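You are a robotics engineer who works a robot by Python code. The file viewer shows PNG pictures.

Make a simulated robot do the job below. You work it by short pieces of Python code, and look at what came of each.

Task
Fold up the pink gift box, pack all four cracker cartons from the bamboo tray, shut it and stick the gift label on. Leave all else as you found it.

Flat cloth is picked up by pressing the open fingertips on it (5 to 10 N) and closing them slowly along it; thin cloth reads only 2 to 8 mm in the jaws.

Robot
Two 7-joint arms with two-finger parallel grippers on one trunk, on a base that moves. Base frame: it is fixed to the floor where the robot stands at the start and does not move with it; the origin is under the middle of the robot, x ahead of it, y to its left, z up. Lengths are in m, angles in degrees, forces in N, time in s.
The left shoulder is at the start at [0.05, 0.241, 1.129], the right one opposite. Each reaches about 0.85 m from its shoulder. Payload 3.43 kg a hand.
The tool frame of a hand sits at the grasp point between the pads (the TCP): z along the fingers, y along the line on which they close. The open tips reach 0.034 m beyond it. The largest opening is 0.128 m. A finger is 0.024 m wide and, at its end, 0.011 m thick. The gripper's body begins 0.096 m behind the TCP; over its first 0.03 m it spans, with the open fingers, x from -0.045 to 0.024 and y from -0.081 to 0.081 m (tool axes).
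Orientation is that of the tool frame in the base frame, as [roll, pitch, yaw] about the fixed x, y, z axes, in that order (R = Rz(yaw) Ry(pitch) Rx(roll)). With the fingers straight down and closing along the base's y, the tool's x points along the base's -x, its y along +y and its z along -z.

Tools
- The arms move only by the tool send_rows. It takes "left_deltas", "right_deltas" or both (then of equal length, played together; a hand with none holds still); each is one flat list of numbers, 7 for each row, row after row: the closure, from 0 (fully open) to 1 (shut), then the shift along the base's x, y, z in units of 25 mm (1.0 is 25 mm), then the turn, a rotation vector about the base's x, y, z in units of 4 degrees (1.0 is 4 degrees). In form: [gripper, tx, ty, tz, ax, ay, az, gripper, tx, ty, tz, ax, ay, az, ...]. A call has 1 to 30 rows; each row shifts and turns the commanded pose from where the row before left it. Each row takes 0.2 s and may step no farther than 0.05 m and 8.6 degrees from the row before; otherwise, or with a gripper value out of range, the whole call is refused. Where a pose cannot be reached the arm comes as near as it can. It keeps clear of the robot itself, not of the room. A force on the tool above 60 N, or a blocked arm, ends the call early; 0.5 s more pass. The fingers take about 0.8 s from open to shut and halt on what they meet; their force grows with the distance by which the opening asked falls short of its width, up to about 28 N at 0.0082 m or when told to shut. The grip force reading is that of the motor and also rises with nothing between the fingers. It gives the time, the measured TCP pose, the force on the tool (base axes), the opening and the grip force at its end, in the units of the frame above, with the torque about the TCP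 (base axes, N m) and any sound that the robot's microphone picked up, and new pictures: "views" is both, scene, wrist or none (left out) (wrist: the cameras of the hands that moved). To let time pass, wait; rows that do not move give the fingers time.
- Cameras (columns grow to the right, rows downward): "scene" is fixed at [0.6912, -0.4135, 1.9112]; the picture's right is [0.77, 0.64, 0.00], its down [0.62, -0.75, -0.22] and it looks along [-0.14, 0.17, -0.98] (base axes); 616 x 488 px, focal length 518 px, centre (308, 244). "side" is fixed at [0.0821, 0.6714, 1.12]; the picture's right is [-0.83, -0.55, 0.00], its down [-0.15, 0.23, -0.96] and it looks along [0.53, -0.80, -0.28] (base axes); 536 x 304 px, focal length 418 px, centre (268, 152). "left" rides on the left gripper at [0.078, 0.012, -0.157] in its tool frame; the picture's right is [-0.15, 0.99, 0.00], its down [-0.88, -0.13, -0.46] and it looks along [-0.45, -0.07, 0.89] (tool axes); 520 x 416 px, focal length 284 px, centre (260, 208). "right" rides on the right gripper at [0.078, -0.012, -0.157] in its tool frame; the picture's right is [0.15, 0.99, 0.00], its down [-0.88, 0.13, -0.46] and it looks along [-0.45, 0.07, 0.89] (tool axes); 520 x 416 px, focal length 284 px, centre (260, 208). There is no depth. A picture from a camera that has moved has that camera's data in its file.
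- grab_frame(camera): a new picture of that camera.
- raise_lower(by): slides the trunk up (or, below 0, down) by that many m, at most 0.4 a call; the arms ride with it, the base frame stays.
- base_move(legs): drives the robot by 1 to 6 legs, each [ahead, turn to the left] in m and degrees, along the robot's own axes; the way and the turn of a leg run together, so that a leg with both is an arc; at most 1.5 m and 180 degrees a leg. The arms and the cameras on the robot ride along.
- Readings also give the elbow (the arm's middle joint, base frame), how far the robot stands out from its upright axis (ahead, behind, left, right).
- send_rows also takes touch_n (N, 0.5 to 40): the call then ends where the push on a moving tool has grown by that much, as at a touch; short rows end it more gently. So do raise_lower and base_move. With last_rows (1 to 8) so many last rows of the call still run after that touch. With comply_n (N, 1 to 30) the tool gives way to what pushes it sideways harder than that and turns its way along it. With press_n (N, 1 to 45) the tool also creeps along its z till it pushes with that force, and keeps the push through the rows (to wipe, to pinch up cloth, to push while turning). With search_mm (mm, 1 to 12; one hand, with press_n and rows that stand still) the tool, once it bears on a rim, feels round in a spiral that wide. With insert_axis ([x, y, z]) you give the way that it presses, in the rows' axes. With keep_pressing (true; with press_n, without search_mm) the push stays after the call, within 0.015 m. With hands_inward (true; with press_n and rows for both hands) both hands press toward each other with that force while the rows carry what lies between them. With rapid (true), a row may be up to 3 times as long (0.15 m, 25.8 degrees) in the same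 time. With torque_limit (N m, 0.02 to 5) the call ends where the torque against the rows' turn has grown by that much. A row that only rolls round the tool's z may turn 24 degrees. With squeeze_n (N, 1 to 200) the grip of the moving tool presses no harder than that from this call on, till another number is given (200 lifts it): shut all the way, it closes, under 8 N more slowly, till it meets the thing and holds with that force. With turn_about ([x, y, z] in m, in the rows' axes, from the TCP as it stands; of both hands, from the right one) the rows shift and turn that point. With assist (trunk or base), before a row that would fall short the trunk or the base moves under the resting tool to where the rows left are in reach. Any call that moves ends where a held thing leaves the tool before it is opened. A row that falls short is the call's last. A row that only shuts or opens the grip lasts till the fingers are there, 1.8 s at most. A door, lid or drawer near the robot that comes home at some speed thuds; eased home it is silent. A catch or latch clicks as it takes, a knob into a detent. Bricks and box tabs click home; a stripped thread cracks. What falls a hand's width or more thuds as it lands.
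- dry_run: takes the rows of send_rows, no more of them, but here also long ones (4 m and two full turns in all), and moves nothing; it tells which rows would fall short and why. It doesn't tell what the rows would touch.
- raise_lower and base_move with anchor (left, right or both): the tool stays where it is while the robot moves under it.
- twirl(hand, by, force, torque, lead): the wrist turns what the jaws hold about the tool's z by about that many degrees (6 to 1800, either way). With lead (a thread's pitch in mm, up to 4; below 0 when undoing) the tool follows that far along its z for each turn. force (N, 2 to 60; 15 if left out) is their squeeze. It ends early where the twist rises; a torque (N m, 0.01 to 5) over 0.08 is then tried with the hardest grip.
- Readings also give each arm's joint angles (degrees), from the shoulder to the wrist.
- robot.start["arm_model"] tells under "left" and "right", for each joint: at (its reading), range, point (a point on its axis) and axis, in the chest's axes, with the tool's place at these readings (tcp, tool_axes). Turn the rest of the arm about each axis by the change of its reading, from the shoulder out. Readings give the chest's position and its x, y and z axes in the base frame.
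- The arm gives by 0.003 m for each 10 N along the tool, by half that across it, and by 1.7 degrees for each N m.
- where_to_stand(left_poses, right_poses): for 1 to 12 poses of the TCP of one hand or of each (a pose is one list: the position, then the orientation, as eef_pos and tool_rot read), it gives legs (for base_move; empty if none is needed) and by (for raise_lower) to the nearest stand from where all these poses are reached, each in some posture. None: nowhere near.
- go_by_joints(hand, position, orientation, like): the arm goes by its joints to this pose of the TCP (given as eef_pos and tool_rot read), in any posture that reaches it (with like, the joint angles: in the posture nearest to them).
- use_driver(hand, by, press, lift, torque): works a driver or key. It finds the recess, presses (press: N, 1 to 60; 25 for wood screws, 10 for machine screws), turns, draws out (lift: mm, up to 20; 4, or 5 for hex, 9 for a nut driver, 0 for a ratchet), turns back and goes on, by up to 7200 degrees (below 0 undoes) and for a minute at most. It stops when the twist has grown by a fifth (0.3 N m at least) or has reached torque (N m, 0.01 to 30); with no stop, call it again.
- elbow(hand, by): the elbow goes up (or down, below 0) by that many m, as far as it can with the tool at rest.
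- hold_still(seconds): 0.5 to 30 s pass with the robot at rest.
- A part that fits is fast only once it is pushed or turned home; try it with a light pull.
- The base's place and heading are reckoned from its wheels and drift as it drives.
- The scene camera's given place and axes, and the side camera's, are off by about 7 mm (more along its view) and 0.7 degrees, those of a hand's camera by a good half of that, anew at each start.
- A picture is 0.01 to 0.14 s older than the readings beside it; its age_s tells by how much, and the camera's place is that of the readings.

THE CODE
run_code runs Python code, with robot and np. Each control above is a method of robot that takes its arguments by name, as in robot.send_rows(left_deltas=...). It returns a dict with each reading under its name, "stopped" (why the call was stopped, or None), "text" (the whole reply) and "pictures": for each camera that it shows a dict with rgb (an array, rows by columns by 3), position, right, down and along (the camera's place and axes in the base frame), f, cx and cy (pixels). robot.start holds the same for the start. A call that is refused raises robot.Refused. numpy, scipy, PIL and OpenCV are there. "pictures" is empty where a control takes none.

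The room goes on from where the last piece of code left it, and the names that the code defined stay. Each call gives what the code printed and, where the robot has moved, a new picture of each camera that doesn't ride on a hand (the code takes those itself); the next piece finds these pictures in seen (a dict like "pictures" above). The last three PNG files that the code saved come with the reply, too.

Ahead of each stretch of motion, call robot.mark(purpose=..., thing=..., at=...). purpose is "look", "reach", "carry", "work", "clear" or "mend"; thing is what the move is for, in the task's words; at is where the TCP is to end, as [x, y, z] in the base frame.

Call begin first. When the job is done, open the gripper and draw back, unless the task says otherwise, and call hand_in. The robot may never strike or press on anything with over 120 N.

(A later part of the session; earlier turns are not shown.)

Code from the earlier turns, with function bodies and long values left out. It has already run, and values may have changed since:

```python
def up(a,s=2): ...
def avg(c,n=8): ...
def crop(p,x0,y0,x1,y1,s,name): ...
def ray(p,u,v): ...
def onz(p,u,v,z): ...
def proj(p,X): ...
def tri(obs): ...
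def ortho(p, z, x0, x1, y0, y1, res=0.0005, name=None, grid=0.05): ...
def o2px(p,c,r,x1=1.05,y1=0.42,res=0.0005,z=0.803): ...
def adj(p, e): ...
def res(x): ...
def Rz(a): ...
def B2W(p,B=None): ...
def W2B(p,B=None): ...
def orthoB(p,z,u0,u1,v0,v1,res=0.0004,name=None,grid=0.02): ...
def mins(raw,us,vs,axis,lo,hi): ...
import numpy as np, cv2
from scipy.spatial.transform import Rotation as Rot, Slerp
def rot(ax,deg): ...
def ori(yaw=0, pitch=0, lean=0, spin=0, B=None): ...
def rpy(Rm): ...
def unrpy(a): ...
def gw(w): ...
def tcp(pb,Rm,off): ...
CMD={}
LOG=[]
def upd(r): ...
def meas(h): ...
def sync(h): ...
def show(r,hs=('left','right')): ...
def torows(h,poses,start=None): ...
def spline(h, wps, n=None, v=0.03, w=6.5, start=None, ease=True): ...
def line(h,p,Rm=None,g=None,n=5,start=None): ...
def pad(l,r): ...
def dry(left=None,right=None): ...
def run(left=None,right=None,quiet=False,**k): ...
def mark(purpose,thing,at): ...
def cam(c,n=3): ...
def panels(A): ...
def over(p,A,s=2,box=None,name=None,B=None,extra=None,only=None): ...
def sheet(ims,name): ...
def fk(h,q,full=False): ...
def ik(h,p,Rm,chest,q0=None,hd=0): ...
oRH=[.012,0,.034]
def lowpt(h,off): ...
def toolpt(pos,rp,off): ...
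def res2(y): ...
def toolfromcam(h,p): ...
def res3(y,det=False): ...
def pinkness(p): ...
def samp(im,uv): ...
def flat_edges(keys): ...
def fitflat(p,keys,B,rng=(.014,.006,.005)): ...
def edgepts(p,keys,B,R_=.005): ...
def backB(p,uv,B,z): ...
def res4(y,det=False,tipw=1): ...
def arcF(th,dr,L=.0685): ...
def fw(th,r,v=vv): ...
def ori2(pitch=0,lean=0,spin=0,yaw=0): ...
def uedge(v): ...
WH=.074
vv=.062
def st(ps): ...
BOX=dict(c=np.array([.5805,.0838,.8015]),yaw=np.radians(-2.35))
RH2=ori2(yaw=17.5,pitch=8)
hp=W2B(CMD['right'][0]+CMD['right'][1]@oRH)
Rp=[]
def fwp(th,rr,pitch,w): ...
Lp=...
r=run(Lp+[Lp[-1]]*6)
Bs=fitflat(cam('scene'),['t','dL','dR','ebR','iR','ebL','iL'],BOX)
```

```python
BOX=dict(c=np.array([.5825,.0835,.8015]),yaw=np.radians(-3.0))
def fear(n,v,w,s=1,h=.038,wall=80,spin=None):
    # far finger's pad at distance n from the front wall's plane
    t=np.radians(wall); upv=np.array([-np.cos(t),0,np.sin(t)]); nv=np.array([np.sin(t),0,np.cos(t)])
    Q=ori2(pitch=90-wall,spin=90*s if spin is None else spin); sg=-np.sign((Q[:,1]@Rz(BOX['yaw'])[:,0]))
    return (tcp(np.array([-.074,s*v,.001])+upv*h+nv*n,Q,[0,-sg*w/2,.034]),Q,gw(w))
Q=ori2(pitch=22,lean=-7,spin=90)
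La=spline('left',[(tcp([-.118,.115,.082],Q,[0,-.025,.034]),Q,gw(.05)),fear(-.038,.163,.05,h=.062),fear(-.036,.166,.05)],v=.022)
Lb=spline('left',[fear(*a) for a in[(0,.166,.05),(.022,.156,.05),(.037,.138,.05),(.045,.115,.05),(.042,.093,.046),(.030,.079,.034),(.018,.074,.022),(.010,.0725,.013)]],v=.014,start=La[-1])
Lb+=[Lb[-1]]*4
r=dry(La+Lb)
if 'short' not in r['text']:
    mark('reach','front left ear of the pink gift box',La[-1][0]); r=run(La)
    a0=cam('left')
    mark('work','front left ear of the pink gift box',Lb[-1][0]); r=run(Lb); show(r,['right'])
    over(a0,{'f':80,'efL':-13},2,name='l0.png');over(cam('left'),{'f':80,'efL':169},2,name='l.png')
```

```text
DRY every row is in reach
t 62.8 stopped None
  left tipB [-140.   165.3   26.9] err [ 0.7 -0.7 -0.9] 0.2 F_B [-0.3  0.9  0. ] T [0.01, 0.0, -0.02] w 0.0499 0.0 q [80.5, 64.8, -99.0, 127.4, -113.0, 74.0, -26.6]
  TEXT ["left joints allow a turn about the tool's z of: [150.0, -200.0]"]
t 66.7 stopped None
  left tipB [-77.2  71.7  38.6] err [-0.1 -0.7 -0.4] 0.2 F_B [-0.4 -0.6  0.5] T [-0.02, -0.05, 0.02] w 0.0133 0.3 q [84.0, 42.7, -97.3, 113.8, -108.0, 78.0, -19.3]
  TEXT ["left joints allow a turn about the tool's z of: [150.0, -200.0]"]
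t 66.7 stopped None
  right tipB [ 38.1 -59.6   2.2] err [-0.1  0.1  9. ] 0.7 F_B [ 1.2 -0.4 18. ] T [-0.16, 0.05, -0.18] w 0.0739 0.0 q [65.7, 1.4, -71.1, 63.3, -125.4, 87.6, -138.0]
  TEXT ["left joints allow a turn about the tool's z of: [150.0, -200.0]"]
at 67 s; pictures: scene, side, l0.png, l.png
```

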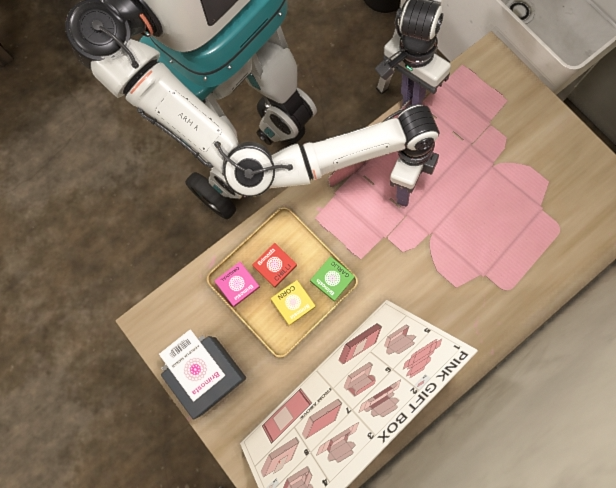

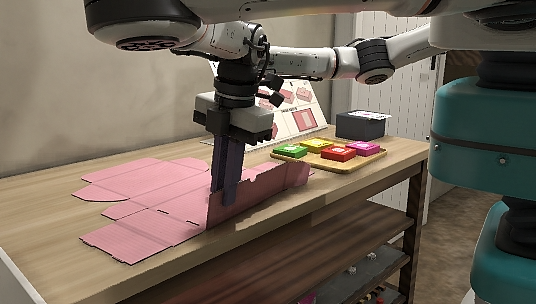

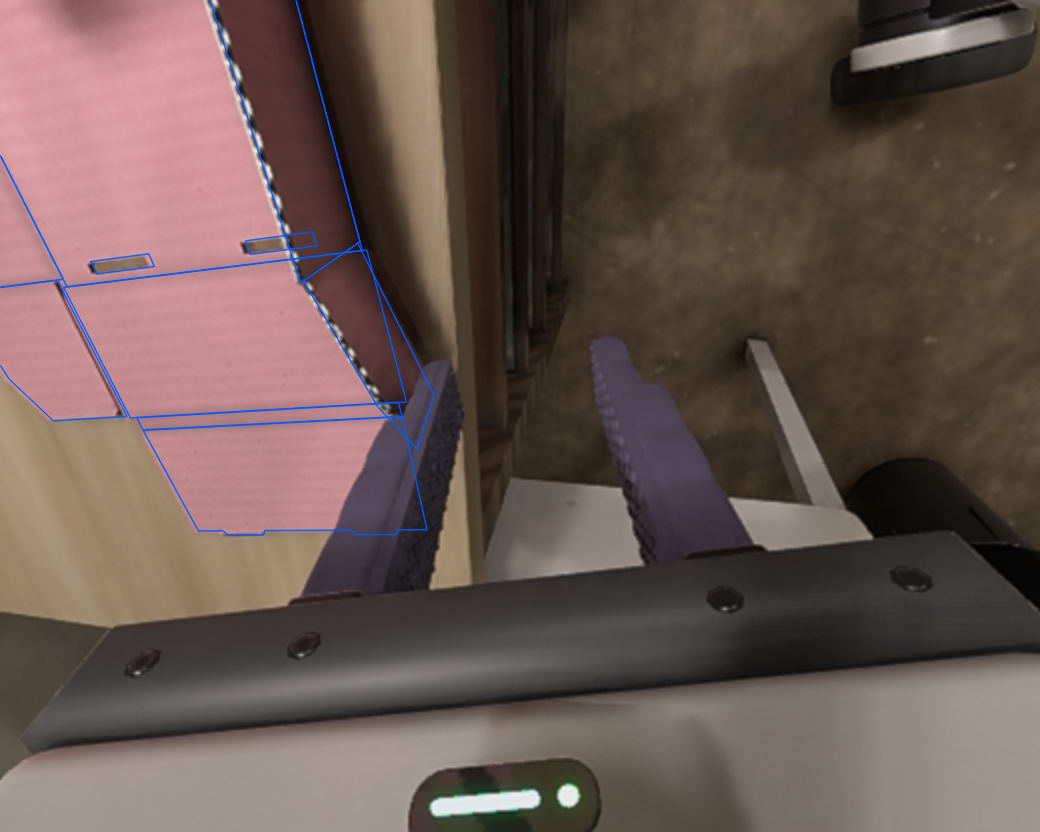

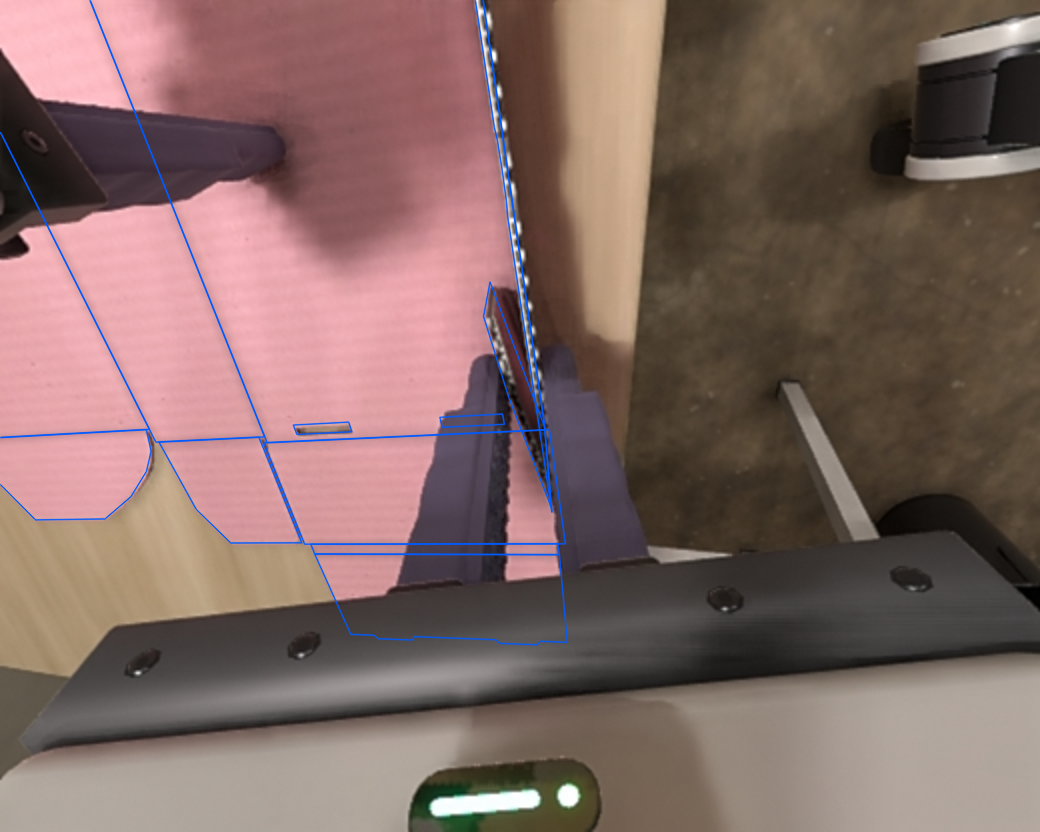

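```python
W1=.03; g1=gw(W1); RL=ori2(pitch=2,lean=-5); oP=[0,W1/2,.034]
La=spline('left',[fear(.026,.078,.032,h=.044),fear(.038,.094,.044,h=.064),fear(.04,.105,.046,h=.085)],v=.016)
Q=ori2(pitch=6,lean=-5,spin=35)
Lb=spline('left',[(tcp([.04,.18,.075],Q,oP),Q,g1),(tcp([.102,.192,.02],RL,oP),RL,g1),(tcp([.102,.190,.005],RL,oP),RL,g1)],v=.025,start=La[-1])
r=dry(La+Lb)
if 'short' not in r['text']:
    mark('clear','front left ear of the pink gift box',La[-1][0]); r=run(La); a0=cam('left')
    mark('reach','back left ear of the pink gift box',Lb[-1][0]); r=run(Lb+[Lb[-1]]*3); print(lowpt('left',oP),r.get('left_mean force'))
    a=cam('left'); Bl=fitflat(a,['dL','ebL','iL'],BOX)
    over(a0,{'f':80,'efL':85},2,name='l0.png');over(a,{'f':80,'efL':85},2,name='l.png')
```

```text
DRY every row is in reach
t 69.1 stopped None
  left tipB [-73.  103.4  87.7] err [-1.2 -1.6  0.1] 0.3 F_B [-0.1 -0.2  0.2] T [0.02, -0.03, -0.01] w 0.0458 0.0 q [88.8, 48.3, -93.8, 115.4, -101.9, 82.0, -25.1]
  TEXT ["left joints allow a turn about the tool's z of: [140.0, -200.0]"]
t 73.6 stopped None
  left tipB [102.1 174.    5.8] err [ 0.  -1.1 -0.6] 0.0 F_B [ 1.2 -0.4 -1. ] T [0.02, 0.0, 0.01] w 0.03 0.1 q [80.8, 24.3, -92.7, 42.9, -86.5, 76.4, -165.3]
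  TEXT ["left joints allow a turn about the tool's z of: [0.0, -340.0]"]
[102.1066 188.9017   4.4435] [0.02, -0.34, -0.12]
fit n 22 med res mm 0.11 [0.5843 0.0837 0.8015] -3.13
at 74 s; pictures: scene, side, l0.png, l.png
```

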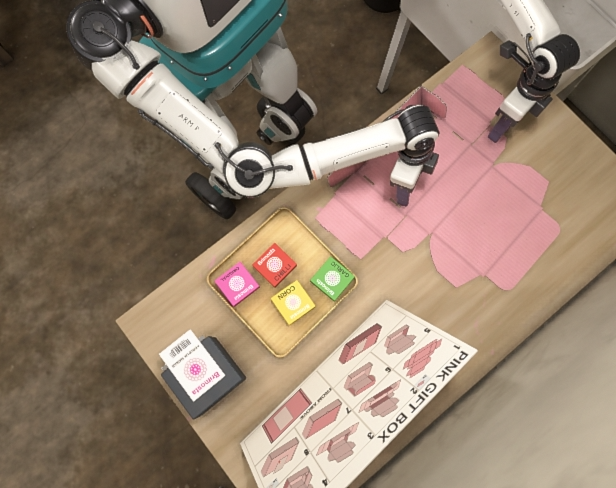

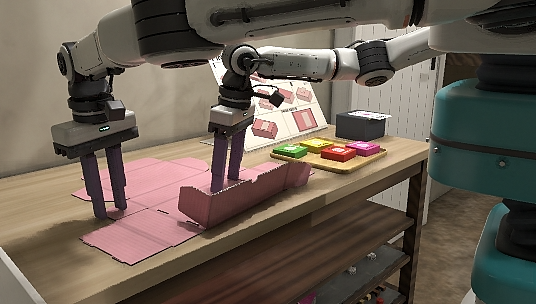

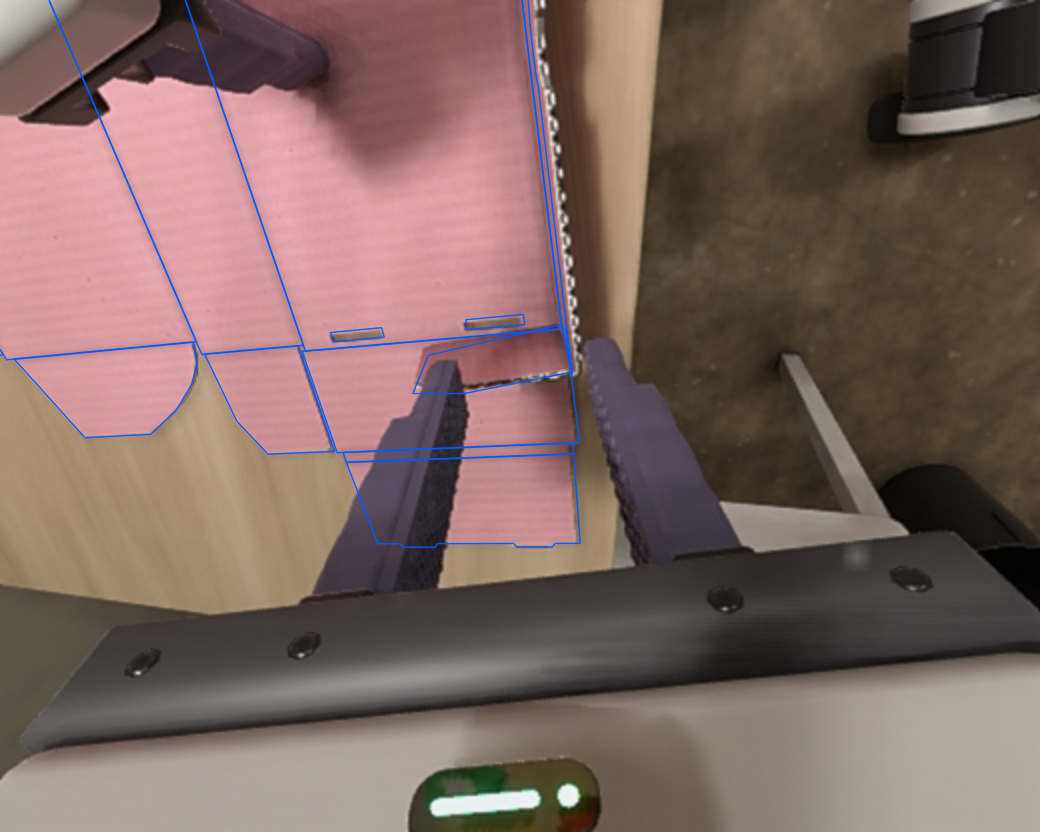

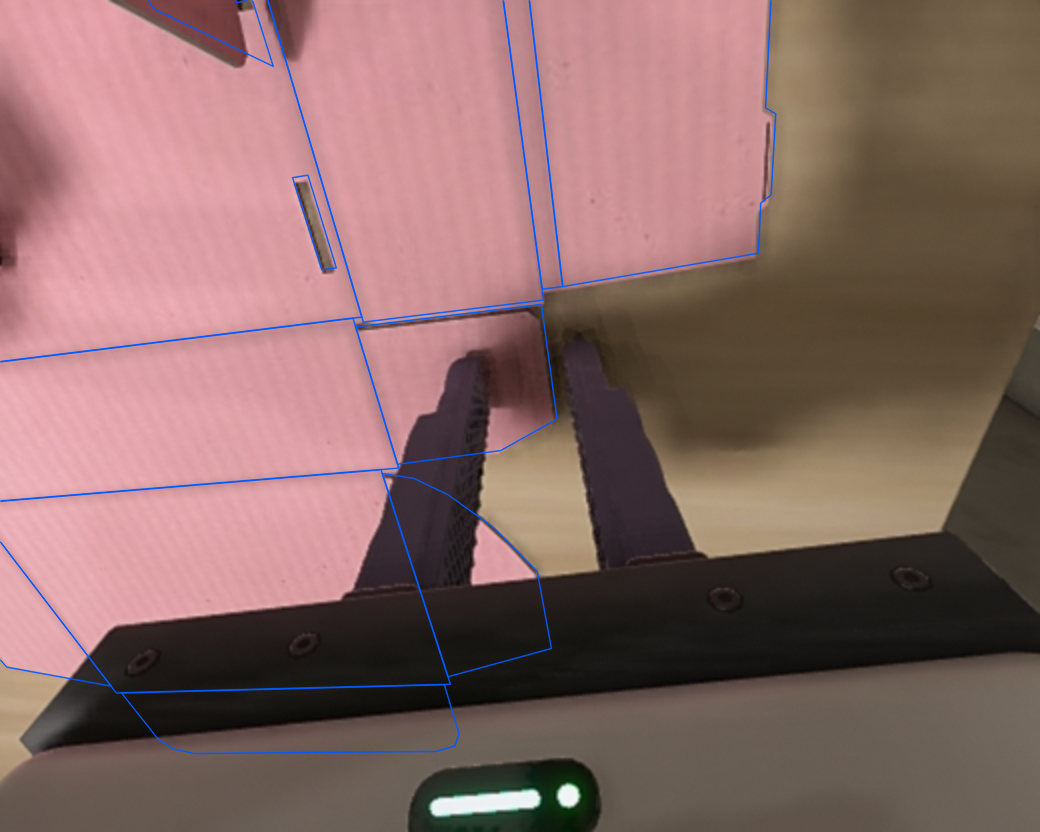

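```python
def P_(h,pb,Q,off,w): return (tcp(pb,Q,off),Q,gw(w))
Lp=[P_('left',[.102,v,z],RL,oP,W1) for v,z in[(.1885,.0015),(.1875,-.001),(.1865,-.0015),(.1845,-.0015),(.183,-.0015),(.182,-.0015)]]
mark('work','back left ear of the pink gift box',Lp[-1][0])
r=run(Lp+[Lp[-1]]*4); print(lowpt('left',oP),r.get('left_mean force'),r.get('right_mean force'))
over(cam('left'),{},5,(200,120,360,260),name='l.png')
```

```text
t 75.7 stopped None
  left tipB [101.6 167.7   1.7] err [-0.3  0.4  1.9] 0.4 F_B [-0.3  2.4  2.3] T [0.16, 0.03, -0.05] w 0.0299 1.6 q [80.4, 23.5, -93.0, 42.9, -86.9, 75.8, -164.4]
  TEXT ["left joints allow a turn about the tool's z of: [0.0, -330.0]"]
[101.6449 182.614    0.5279] [0.17, 2.53, 2.95] [1.46, -0.14, 18.31]
at 76 s; pictures: scene, side, l.png
```

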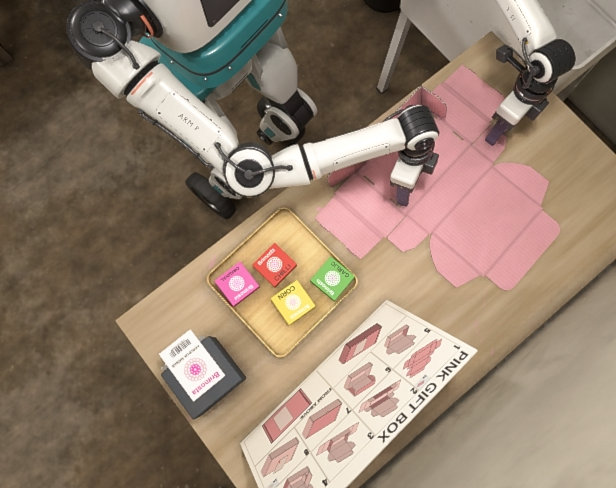

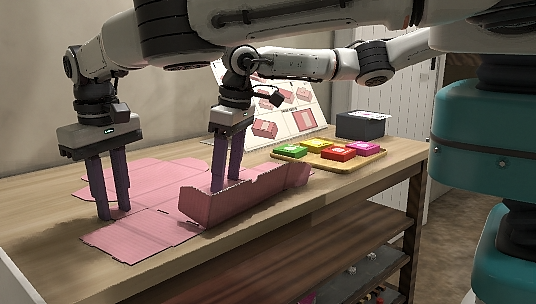

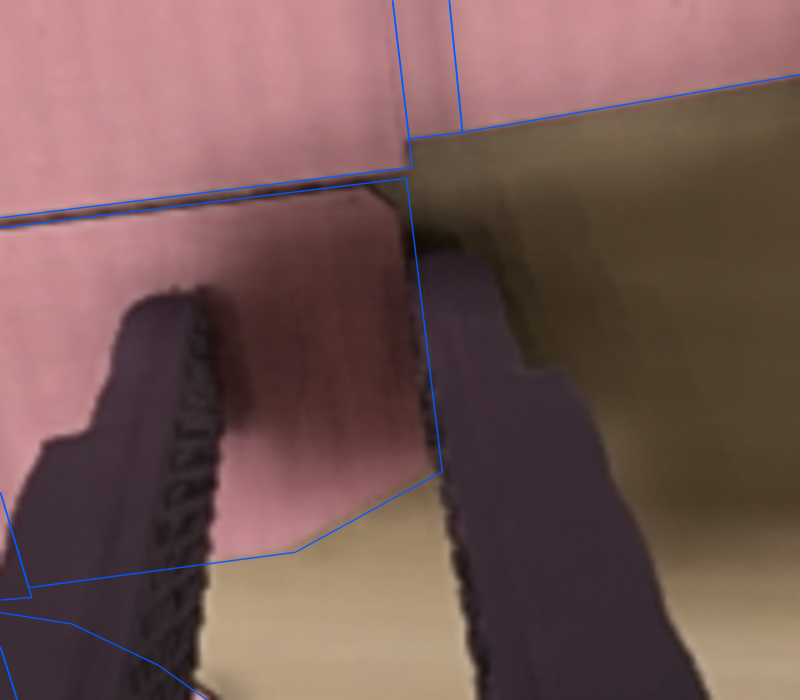

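```python
def earp(th,r,s=1,u=.102,z0=.0008,vh=.1135): t=np.radians(th); return [u,s*(vh+r*np.cos(t)),z0+r*np.sin(t)]
Lp=[P_('left',p,RL,oP,W1) for p in [[.102,.1803,-.001],[.102,.180,.0008],earp(4,.0663),earp(10,.066),earp(18,.066),earp(27,.066),earp(36,.066),earp(44,.066)]]
mark('work','back left ear of the pink gift box',Lp[-1][0])
r=run(Lp+[Lp[-1]]*2); print(lowpt('left',oP),r.get('left_mean force'),r.get('right_mean force'))
over(cam('left'),{'ebL':44,'f':77,'efL':93},2,name='l.png');over(cam('side'),{'ebL':44,'f':77,'efL':93},8,(70,150,220,260),name='s.png')
```

```text
t 77.8 stopped None
  left tipB [101.  143.   47.2] err [-1.1 -3.1 -0.7] 0.3 F_B [-0.7 -0.4  1. ] T [0.0, 0.01, -0.01] w 0.0297 0.0 q [84.8, 24.0, -92.4, 48.3, -86.7, 80.0, -159.4]
  TEXT ["left joints allow a turn about the tool's z of: [10.0, -330.0]"]
[101.0517 157.9847  46.0066] [-0.1, -0.03, 0.41] [1.33, 0.22, 18.52]
at 78 s; pictures: scene, side, l.png, s.png
```

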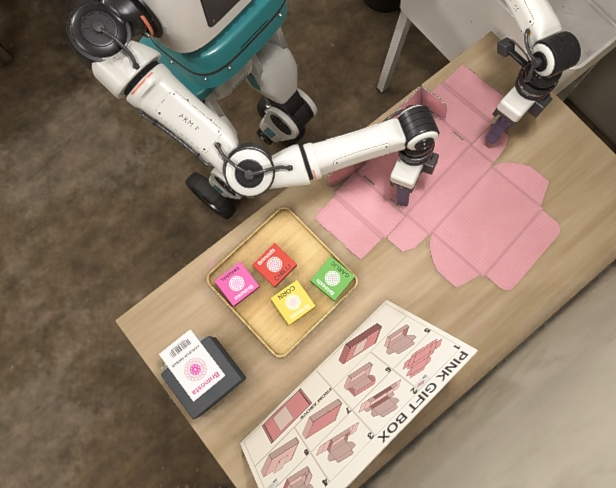

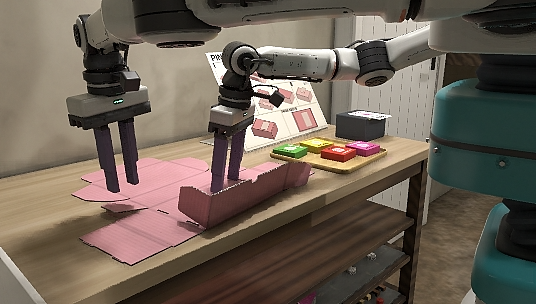

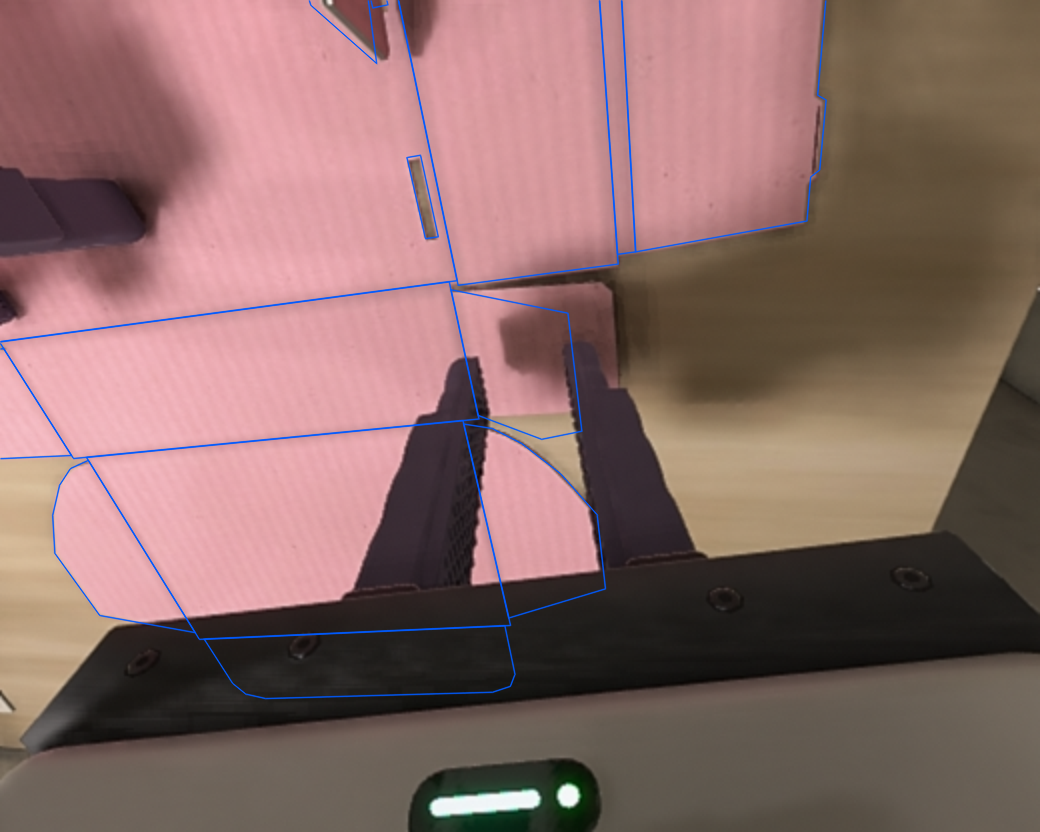

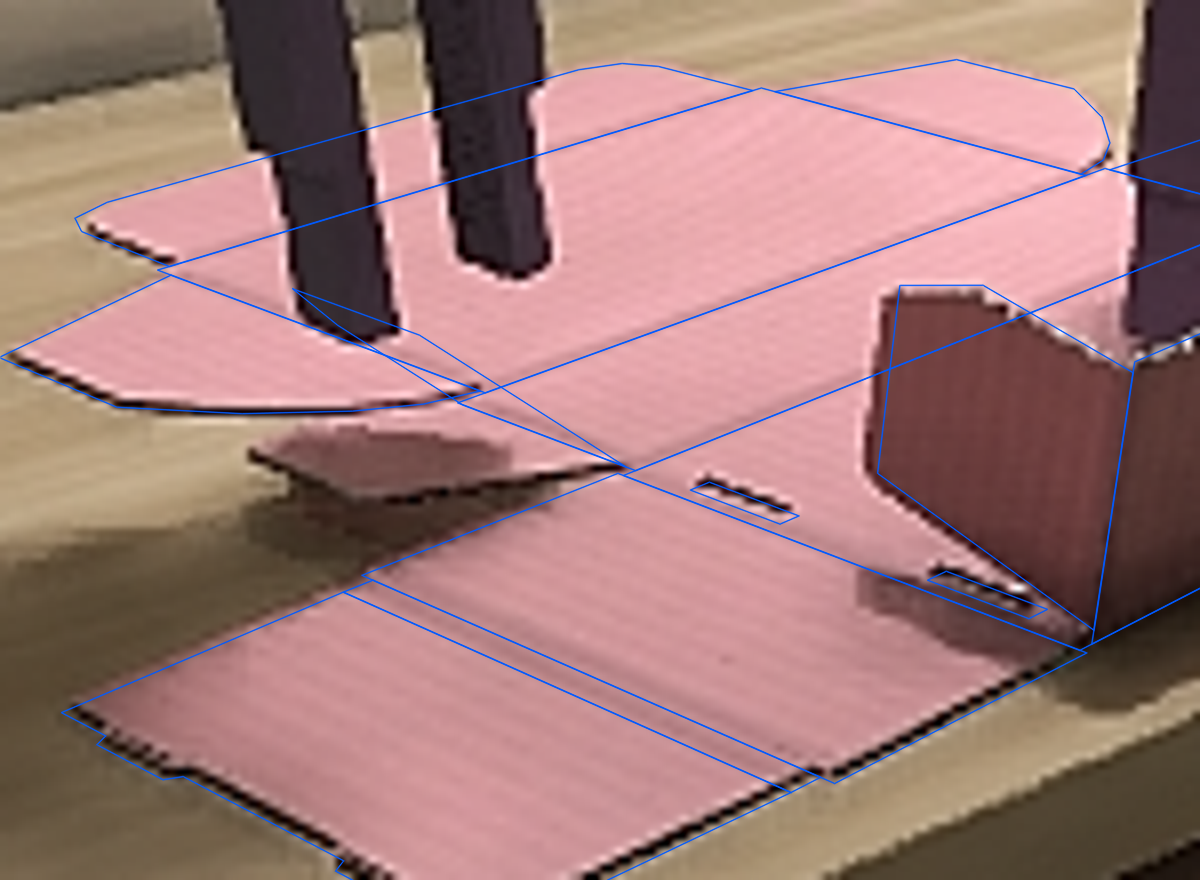

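```python
RL2=ori2(pitch=4,lean=-20); Qm=ori2(pitch=3,lean=-13)
La=spline('left',[P_('left',[.102,.193,.030],Qm,oP,W1),P_('left',[.102,.193,.008],RL2,oP,W1),P_('left',[.102,.183,.0055],RL2,oP,W1)],v=.014)
Lb=[P_('left',p,RL2,oP,W1) for p in [[.102,.177,.006],[.102,.173,.010]]+[earp(a,rr) for a,rr in[(18,.058),(30,.057),(44,.056),(58,.055),(73,.055),(88,.055),(103,.055),(118,.055),(132,.055),(145,.056),(155,.056),(162,.056)]]]
r=dry(La+Lb)
if 'short' not in r['text']:
    mark('reach','back left ear of the pink gift box',La[-1][0]); r=run(La)
    mark('work','back left ear of the pink gift box',Lb[-1][0]); r=run(Lb+[Lb[-1]]*2); print(lowpt('left',oP),r.get('left_mean force'),r.get('right_mean force'))
    A={'ebL':165,'f':77,'efL':93}
    over(cam('left'),A,2,name='l.png');over(cam('side'),A,8,(70,150,220,260),name='s.png')
```

```text
DRY left hand would fall short: row 6, 7 (row 6: joint 7 at its end (1 is at the shoulder); short by 0.009 m and 2.0 degrees; another posture of the arm reaches the last pose; with assist the robot looks for a place from which the rows are in reach)
at 78 s; pictures: scene, side
```

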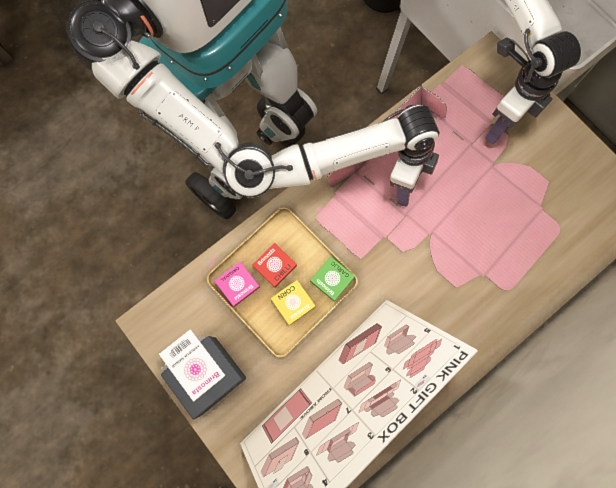

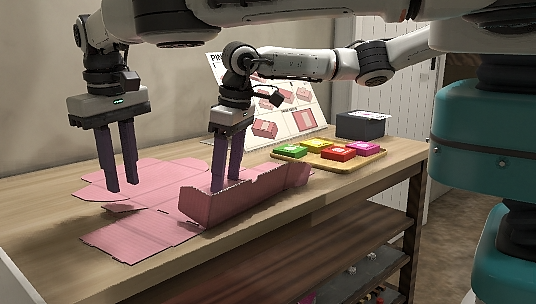

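```python
def oriP(pitch,lean,spin=0): return ori(pitch=pitch,lean=lean,spin=spin)
RL2=oriP(12,-20); Qm=oriP(8,-12)
La=spline('left',[P_('left',[.102,.193,.031],Qm,oP,W1),P_('left',[.102,.193,.010],RL2,oP,W1),P_('left',[.102,.183,.008],RL2,oP,W1)],v=.014)
Lb=[P_('left',p,RL2,oP,W1) for p in [[.102,.177,.0085],[.102,.173,.012]]+[earp(a,rr) for a,rr in[(20,.058),(31,.057),(44,.056),(58,.055),(73,.055),(88,.055),(103,.055),(118,.055),(132,.055),(144,.056),(154,.056),(160,.056)]]]
r=dry(La+Lb)
if 'short' not in r['text']:
    mark('reach','back left ear of the pink gift box',La[-1][0]); r=run(La)
    mark('work','back left ear of the pink gift box',Lb[-1][0]); r=run(Lb+[Lb[-1]]*2); print(lowpt('left',oP),r.get('left_mean force'),r.get('right_mean force'))
    A={'ebL':165,'f':77,'efL':93}
    over(cam('left'),A,2,name='l.png');over(cam('side'),A,8,(70,150,220,260),name='s.png')
```

```text
DRY every row is in reach
t 79.8 stopped None
  left tipB [101.3 167.7  12.9] err [-0.8 -1.4 -0.2] 0.4 F_B [ 0.3  0.1 -0.2] T [0.0, -0.02, 0.03] w 0.0297 0.1 q [75.2, 39.3, -85.3, 59.8, -81.2, 63.1, -165.3]
  TEXT ["left joints allow a turn about the tool's z of: [0.0, -340.0]"]
t 83.0 stopped None
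  left tipB [102.   44.6  24.6] err [-0.2 -2.4 -0.4] 0.4 F_B [0.4 0.2 1.2] T [-0.01, -0.02, -0.04] w 0.0298 0.0 q [77.4, 29.7, -87.6, 66.4, -88.3, 61.2, -147.1]
  TEXT ["left joints allow a turn about the tool's z of: [20.0, -320.0]"]
[102.0053  58.6881  19.5604] [0.14, 0.24, 0.82] [1.37, -0.08, 18.28]
at 83 s; pictures: scene, side, l.png, s.png
```

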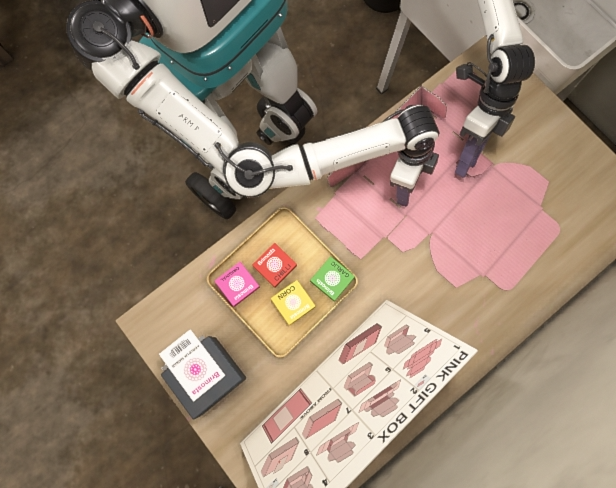

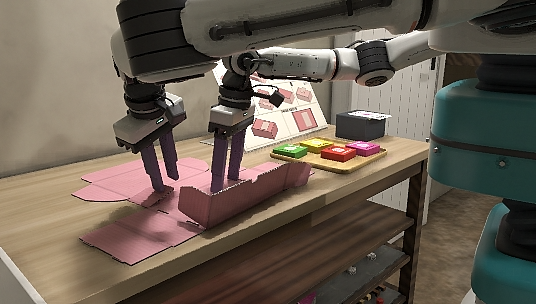

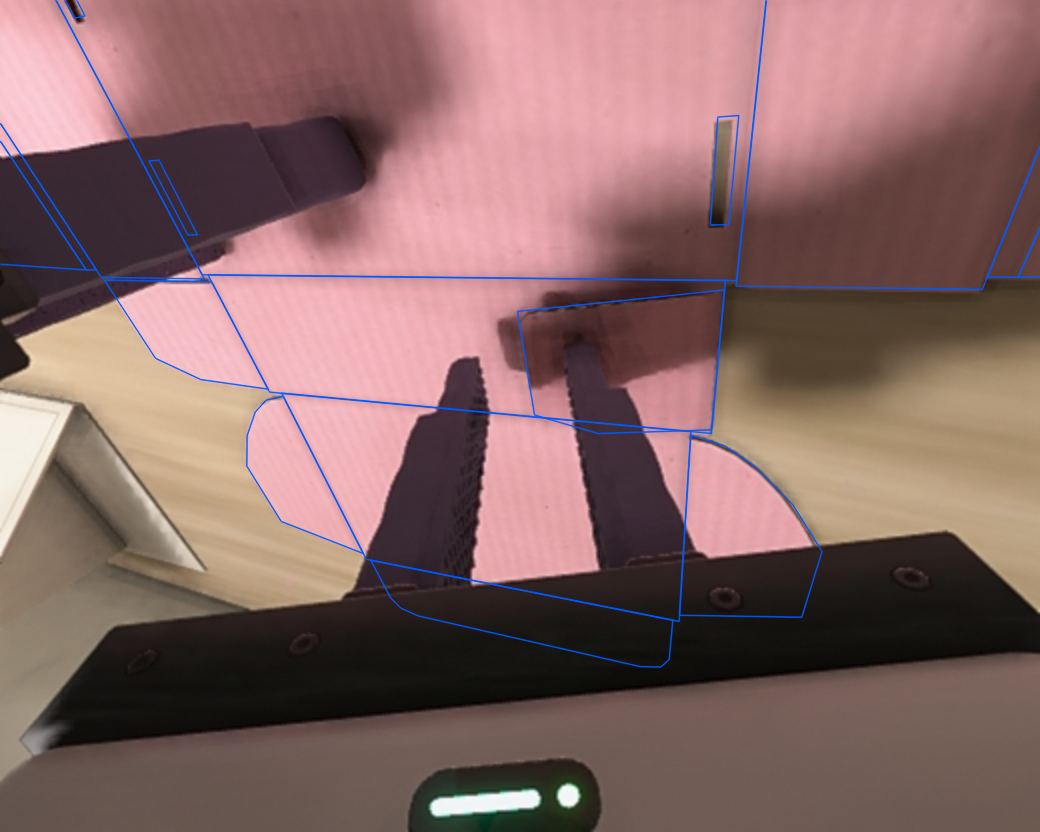

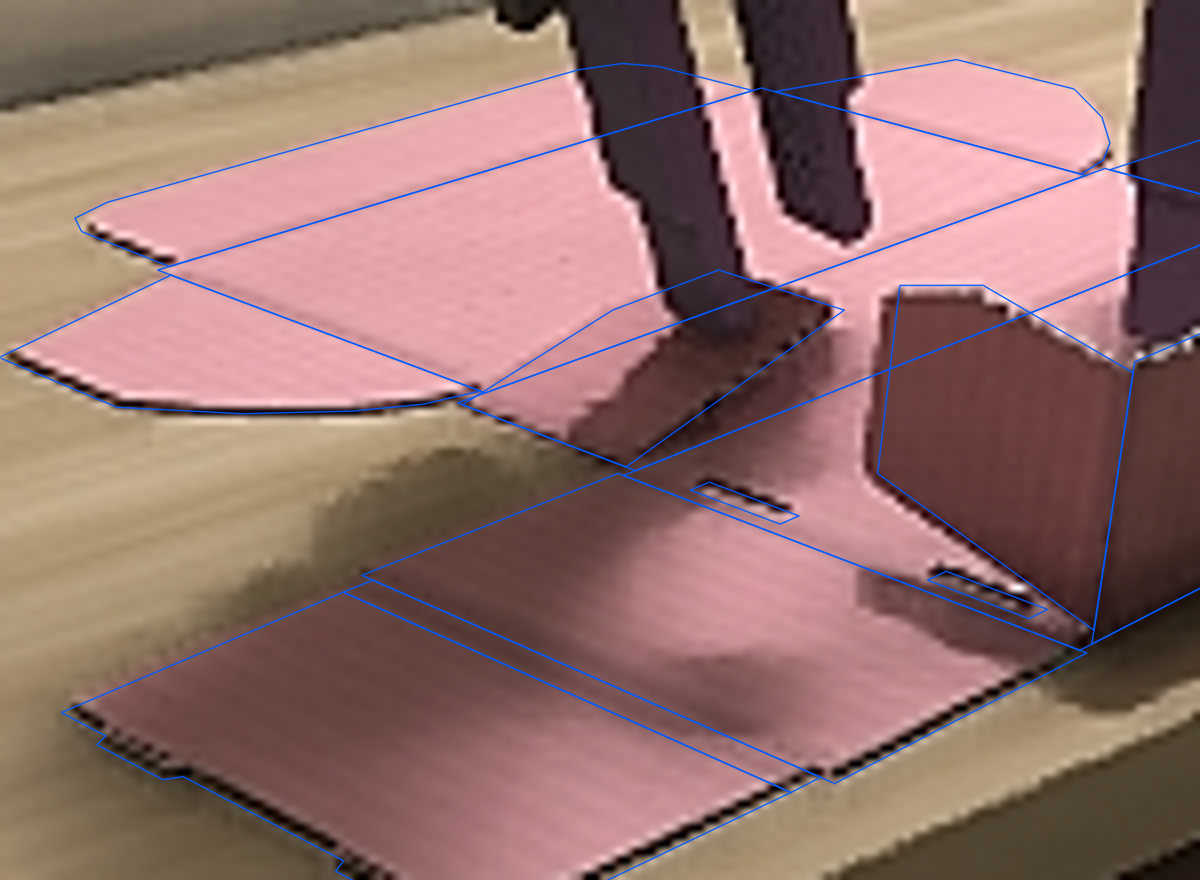

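```python
def shift(h,d): CMD[h]=(CMD[h][0]+np.array(d)/1000,CMD[h][1],CMD[h][2])
shift('left',[-.7,-1.9,-.4])
RL=ori2(pitch=1,lean=-5)
La=spline('left',[P_('left',earp(135,.057),RL2,oP,W1),P_('left',earp(108,.061),RL2,oP,W1),P_('left',[.098,.122,.078],oriP(11,-17),oP,W1)],v=.022)
Lb=spline('left',[P_('left',[.07,.185,.082],oriP(7,-11),oP,W1),P_('left',[.005,.262,.03],RL,oP,W1),P_('left',[0,.264,.004],RL,oP,W1)],v=.028,start=La[-1])
Lc=[P_('left',[0,v,z],RL,oP,W1) for v,z in[(.2625,.0005),(.261,-.0015),(.259,-.0015),(.257,-.0015),(.2555,-.0015)]]
r=dry(La+Lb+Lc)
if 'short' not in r['text']:
    mark('clear','back left ear of the pink gift box',La[-1][0]); r=run(La,quiet=True)
    mark('reach','left side wall of the pink gift box',Lc[-1][0]); r=run(Lb+Lc+[Lc[-1]]*3); print(lowpt('left',oP),r.get('left_mean force'),r.get('right_mean force'))
    A={'ebL':88,'f':77,'efL':93}
    over(cam('left'),A,2,name='l.png');over(cam('side'),A,8,(70,150,220,280),name='s.png')
```

```text
DRY every row is in reach
t 88.4 stopped None
  left tipB [  0.9 242.3   0.7] err [1.  1.5 0.9] 0.4 F_B [-0.4  3.6  2.7] T [0.22, 0.01, -0.02] w 0.0301 1.0 q [79.9, 49.9, -93.8, 77.1, -89.9, 74.6, -156.4]
  TEXT ["left joints allow a turn about the tool's z of: [10.0, -320.0]"]
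[  0.8879 257.2752  -0.4881] [0.1, 2.84, 2.94] [1.57, -0.08, 18.59]
at 88 s; pictures: scene, side, l.png, s.png
```

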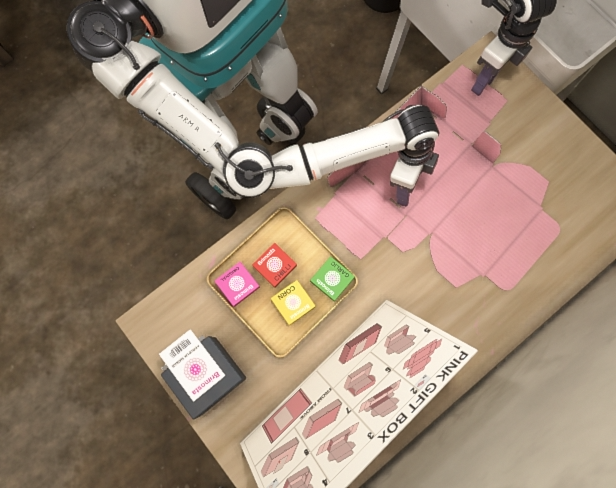

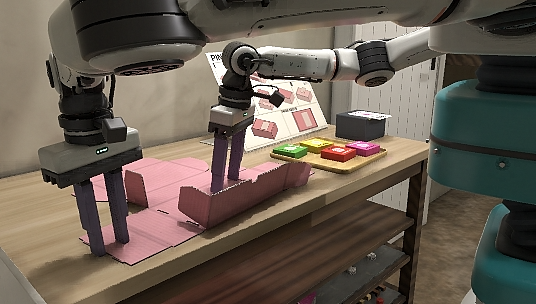

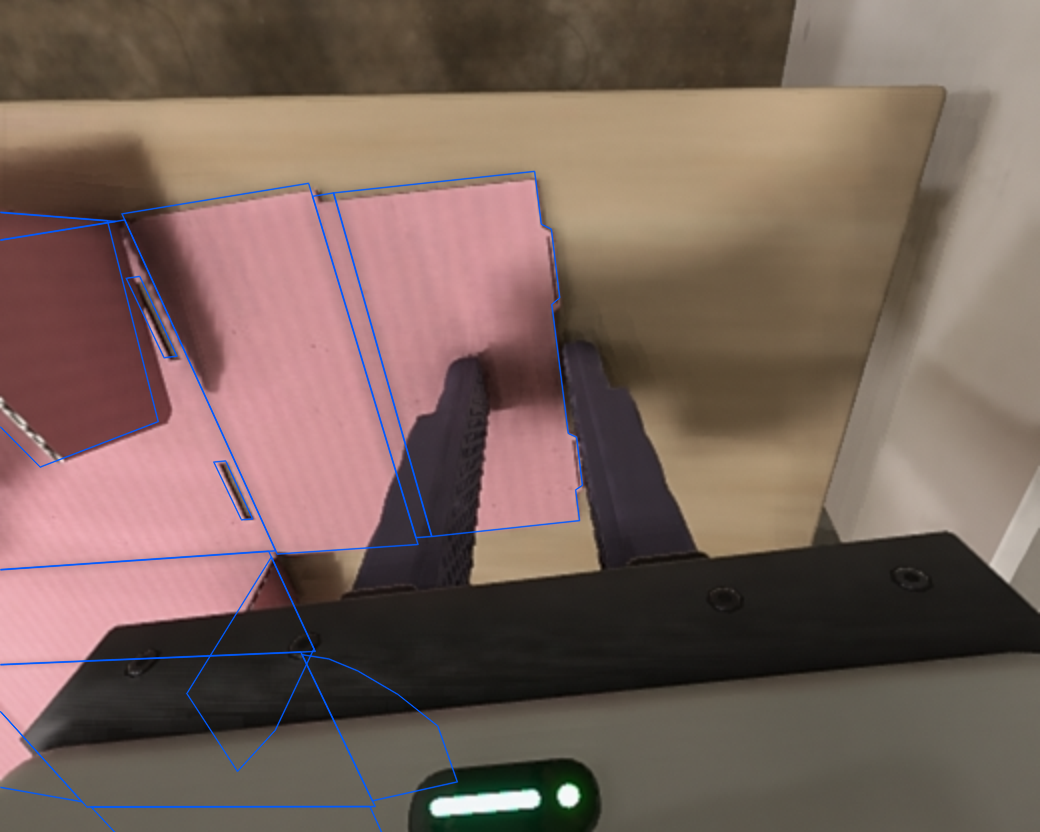

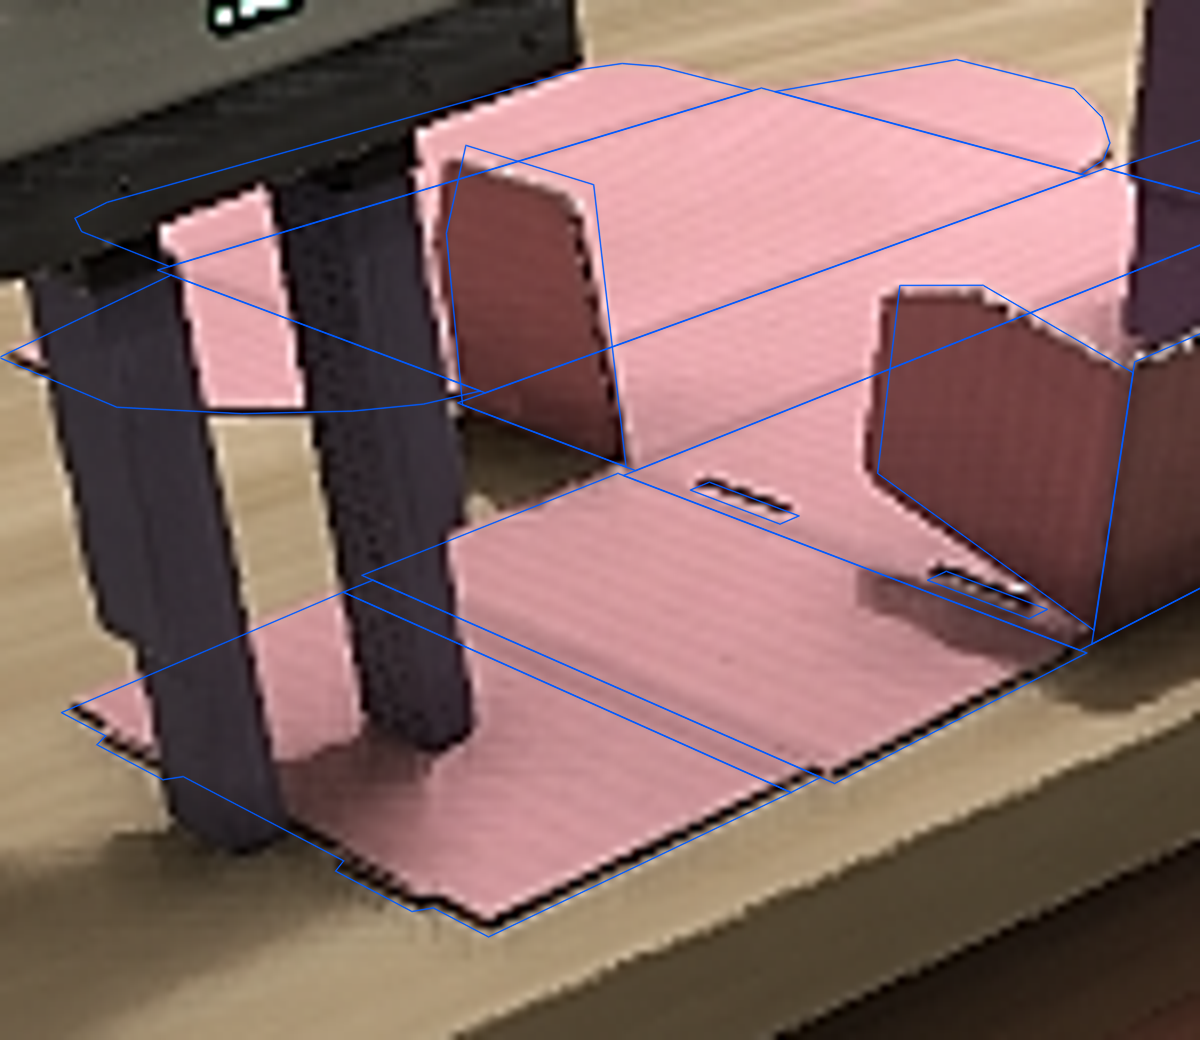

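```python
def ch(th,r,s=1,u=0,z0=.0003): t=np.radians(th); return [u,s*(.116+r*np.cos(t)),z0+r*np.sin(t)]
Lp=[P_('left',p,RL,oP,W1) for p in [[0,.2535,-.0015],[0,.2522,-.0003],ch(2,.136),ch(5.5,.1355),ch(10,.1345),ch(16,.133),ch(23,.131),ch(31,.129),ch(39,.127),ch(47,.1255),ch(55,.124),ch(62,.123)]]
mark('work','left side wall of the pink gift box',Lp[-1][0])
r=run(Lp+[Lp[-1]]*2); print(lowpt('left',oP),r.get('left_mean force'),r.get('right_mean force'))
A={'ebL':86,'f':77,'efL':90,'oL':35,'sL':25,'iL':25}
over(cam('left'),A,2,name='l.png');over(cam('side'),A,6,(70,120,270,280),name='s.png')
```

```text
t 91.3 stopped None
  left tipB [  0.  158.8 110.6] err [0.  0.  0.4] 0.0 F_B [-0.   0.8 -0.1] T [0.01, 0.01, 0.02] w 0.0298 0.2 q [91.3, 44.7, -91.2, 85.4, -85.6, 86.1, -142.7]
  TEXT ["left joints allow a turn about the tool's z of: [30.0, -310.0]"]
[  0.0456 173.7716 109.3274] [-0.32, -0.3, 0.05] [1.5, -0.36, 18.9]
at 91 s; pictures: scene, side, l.png, s.png
```

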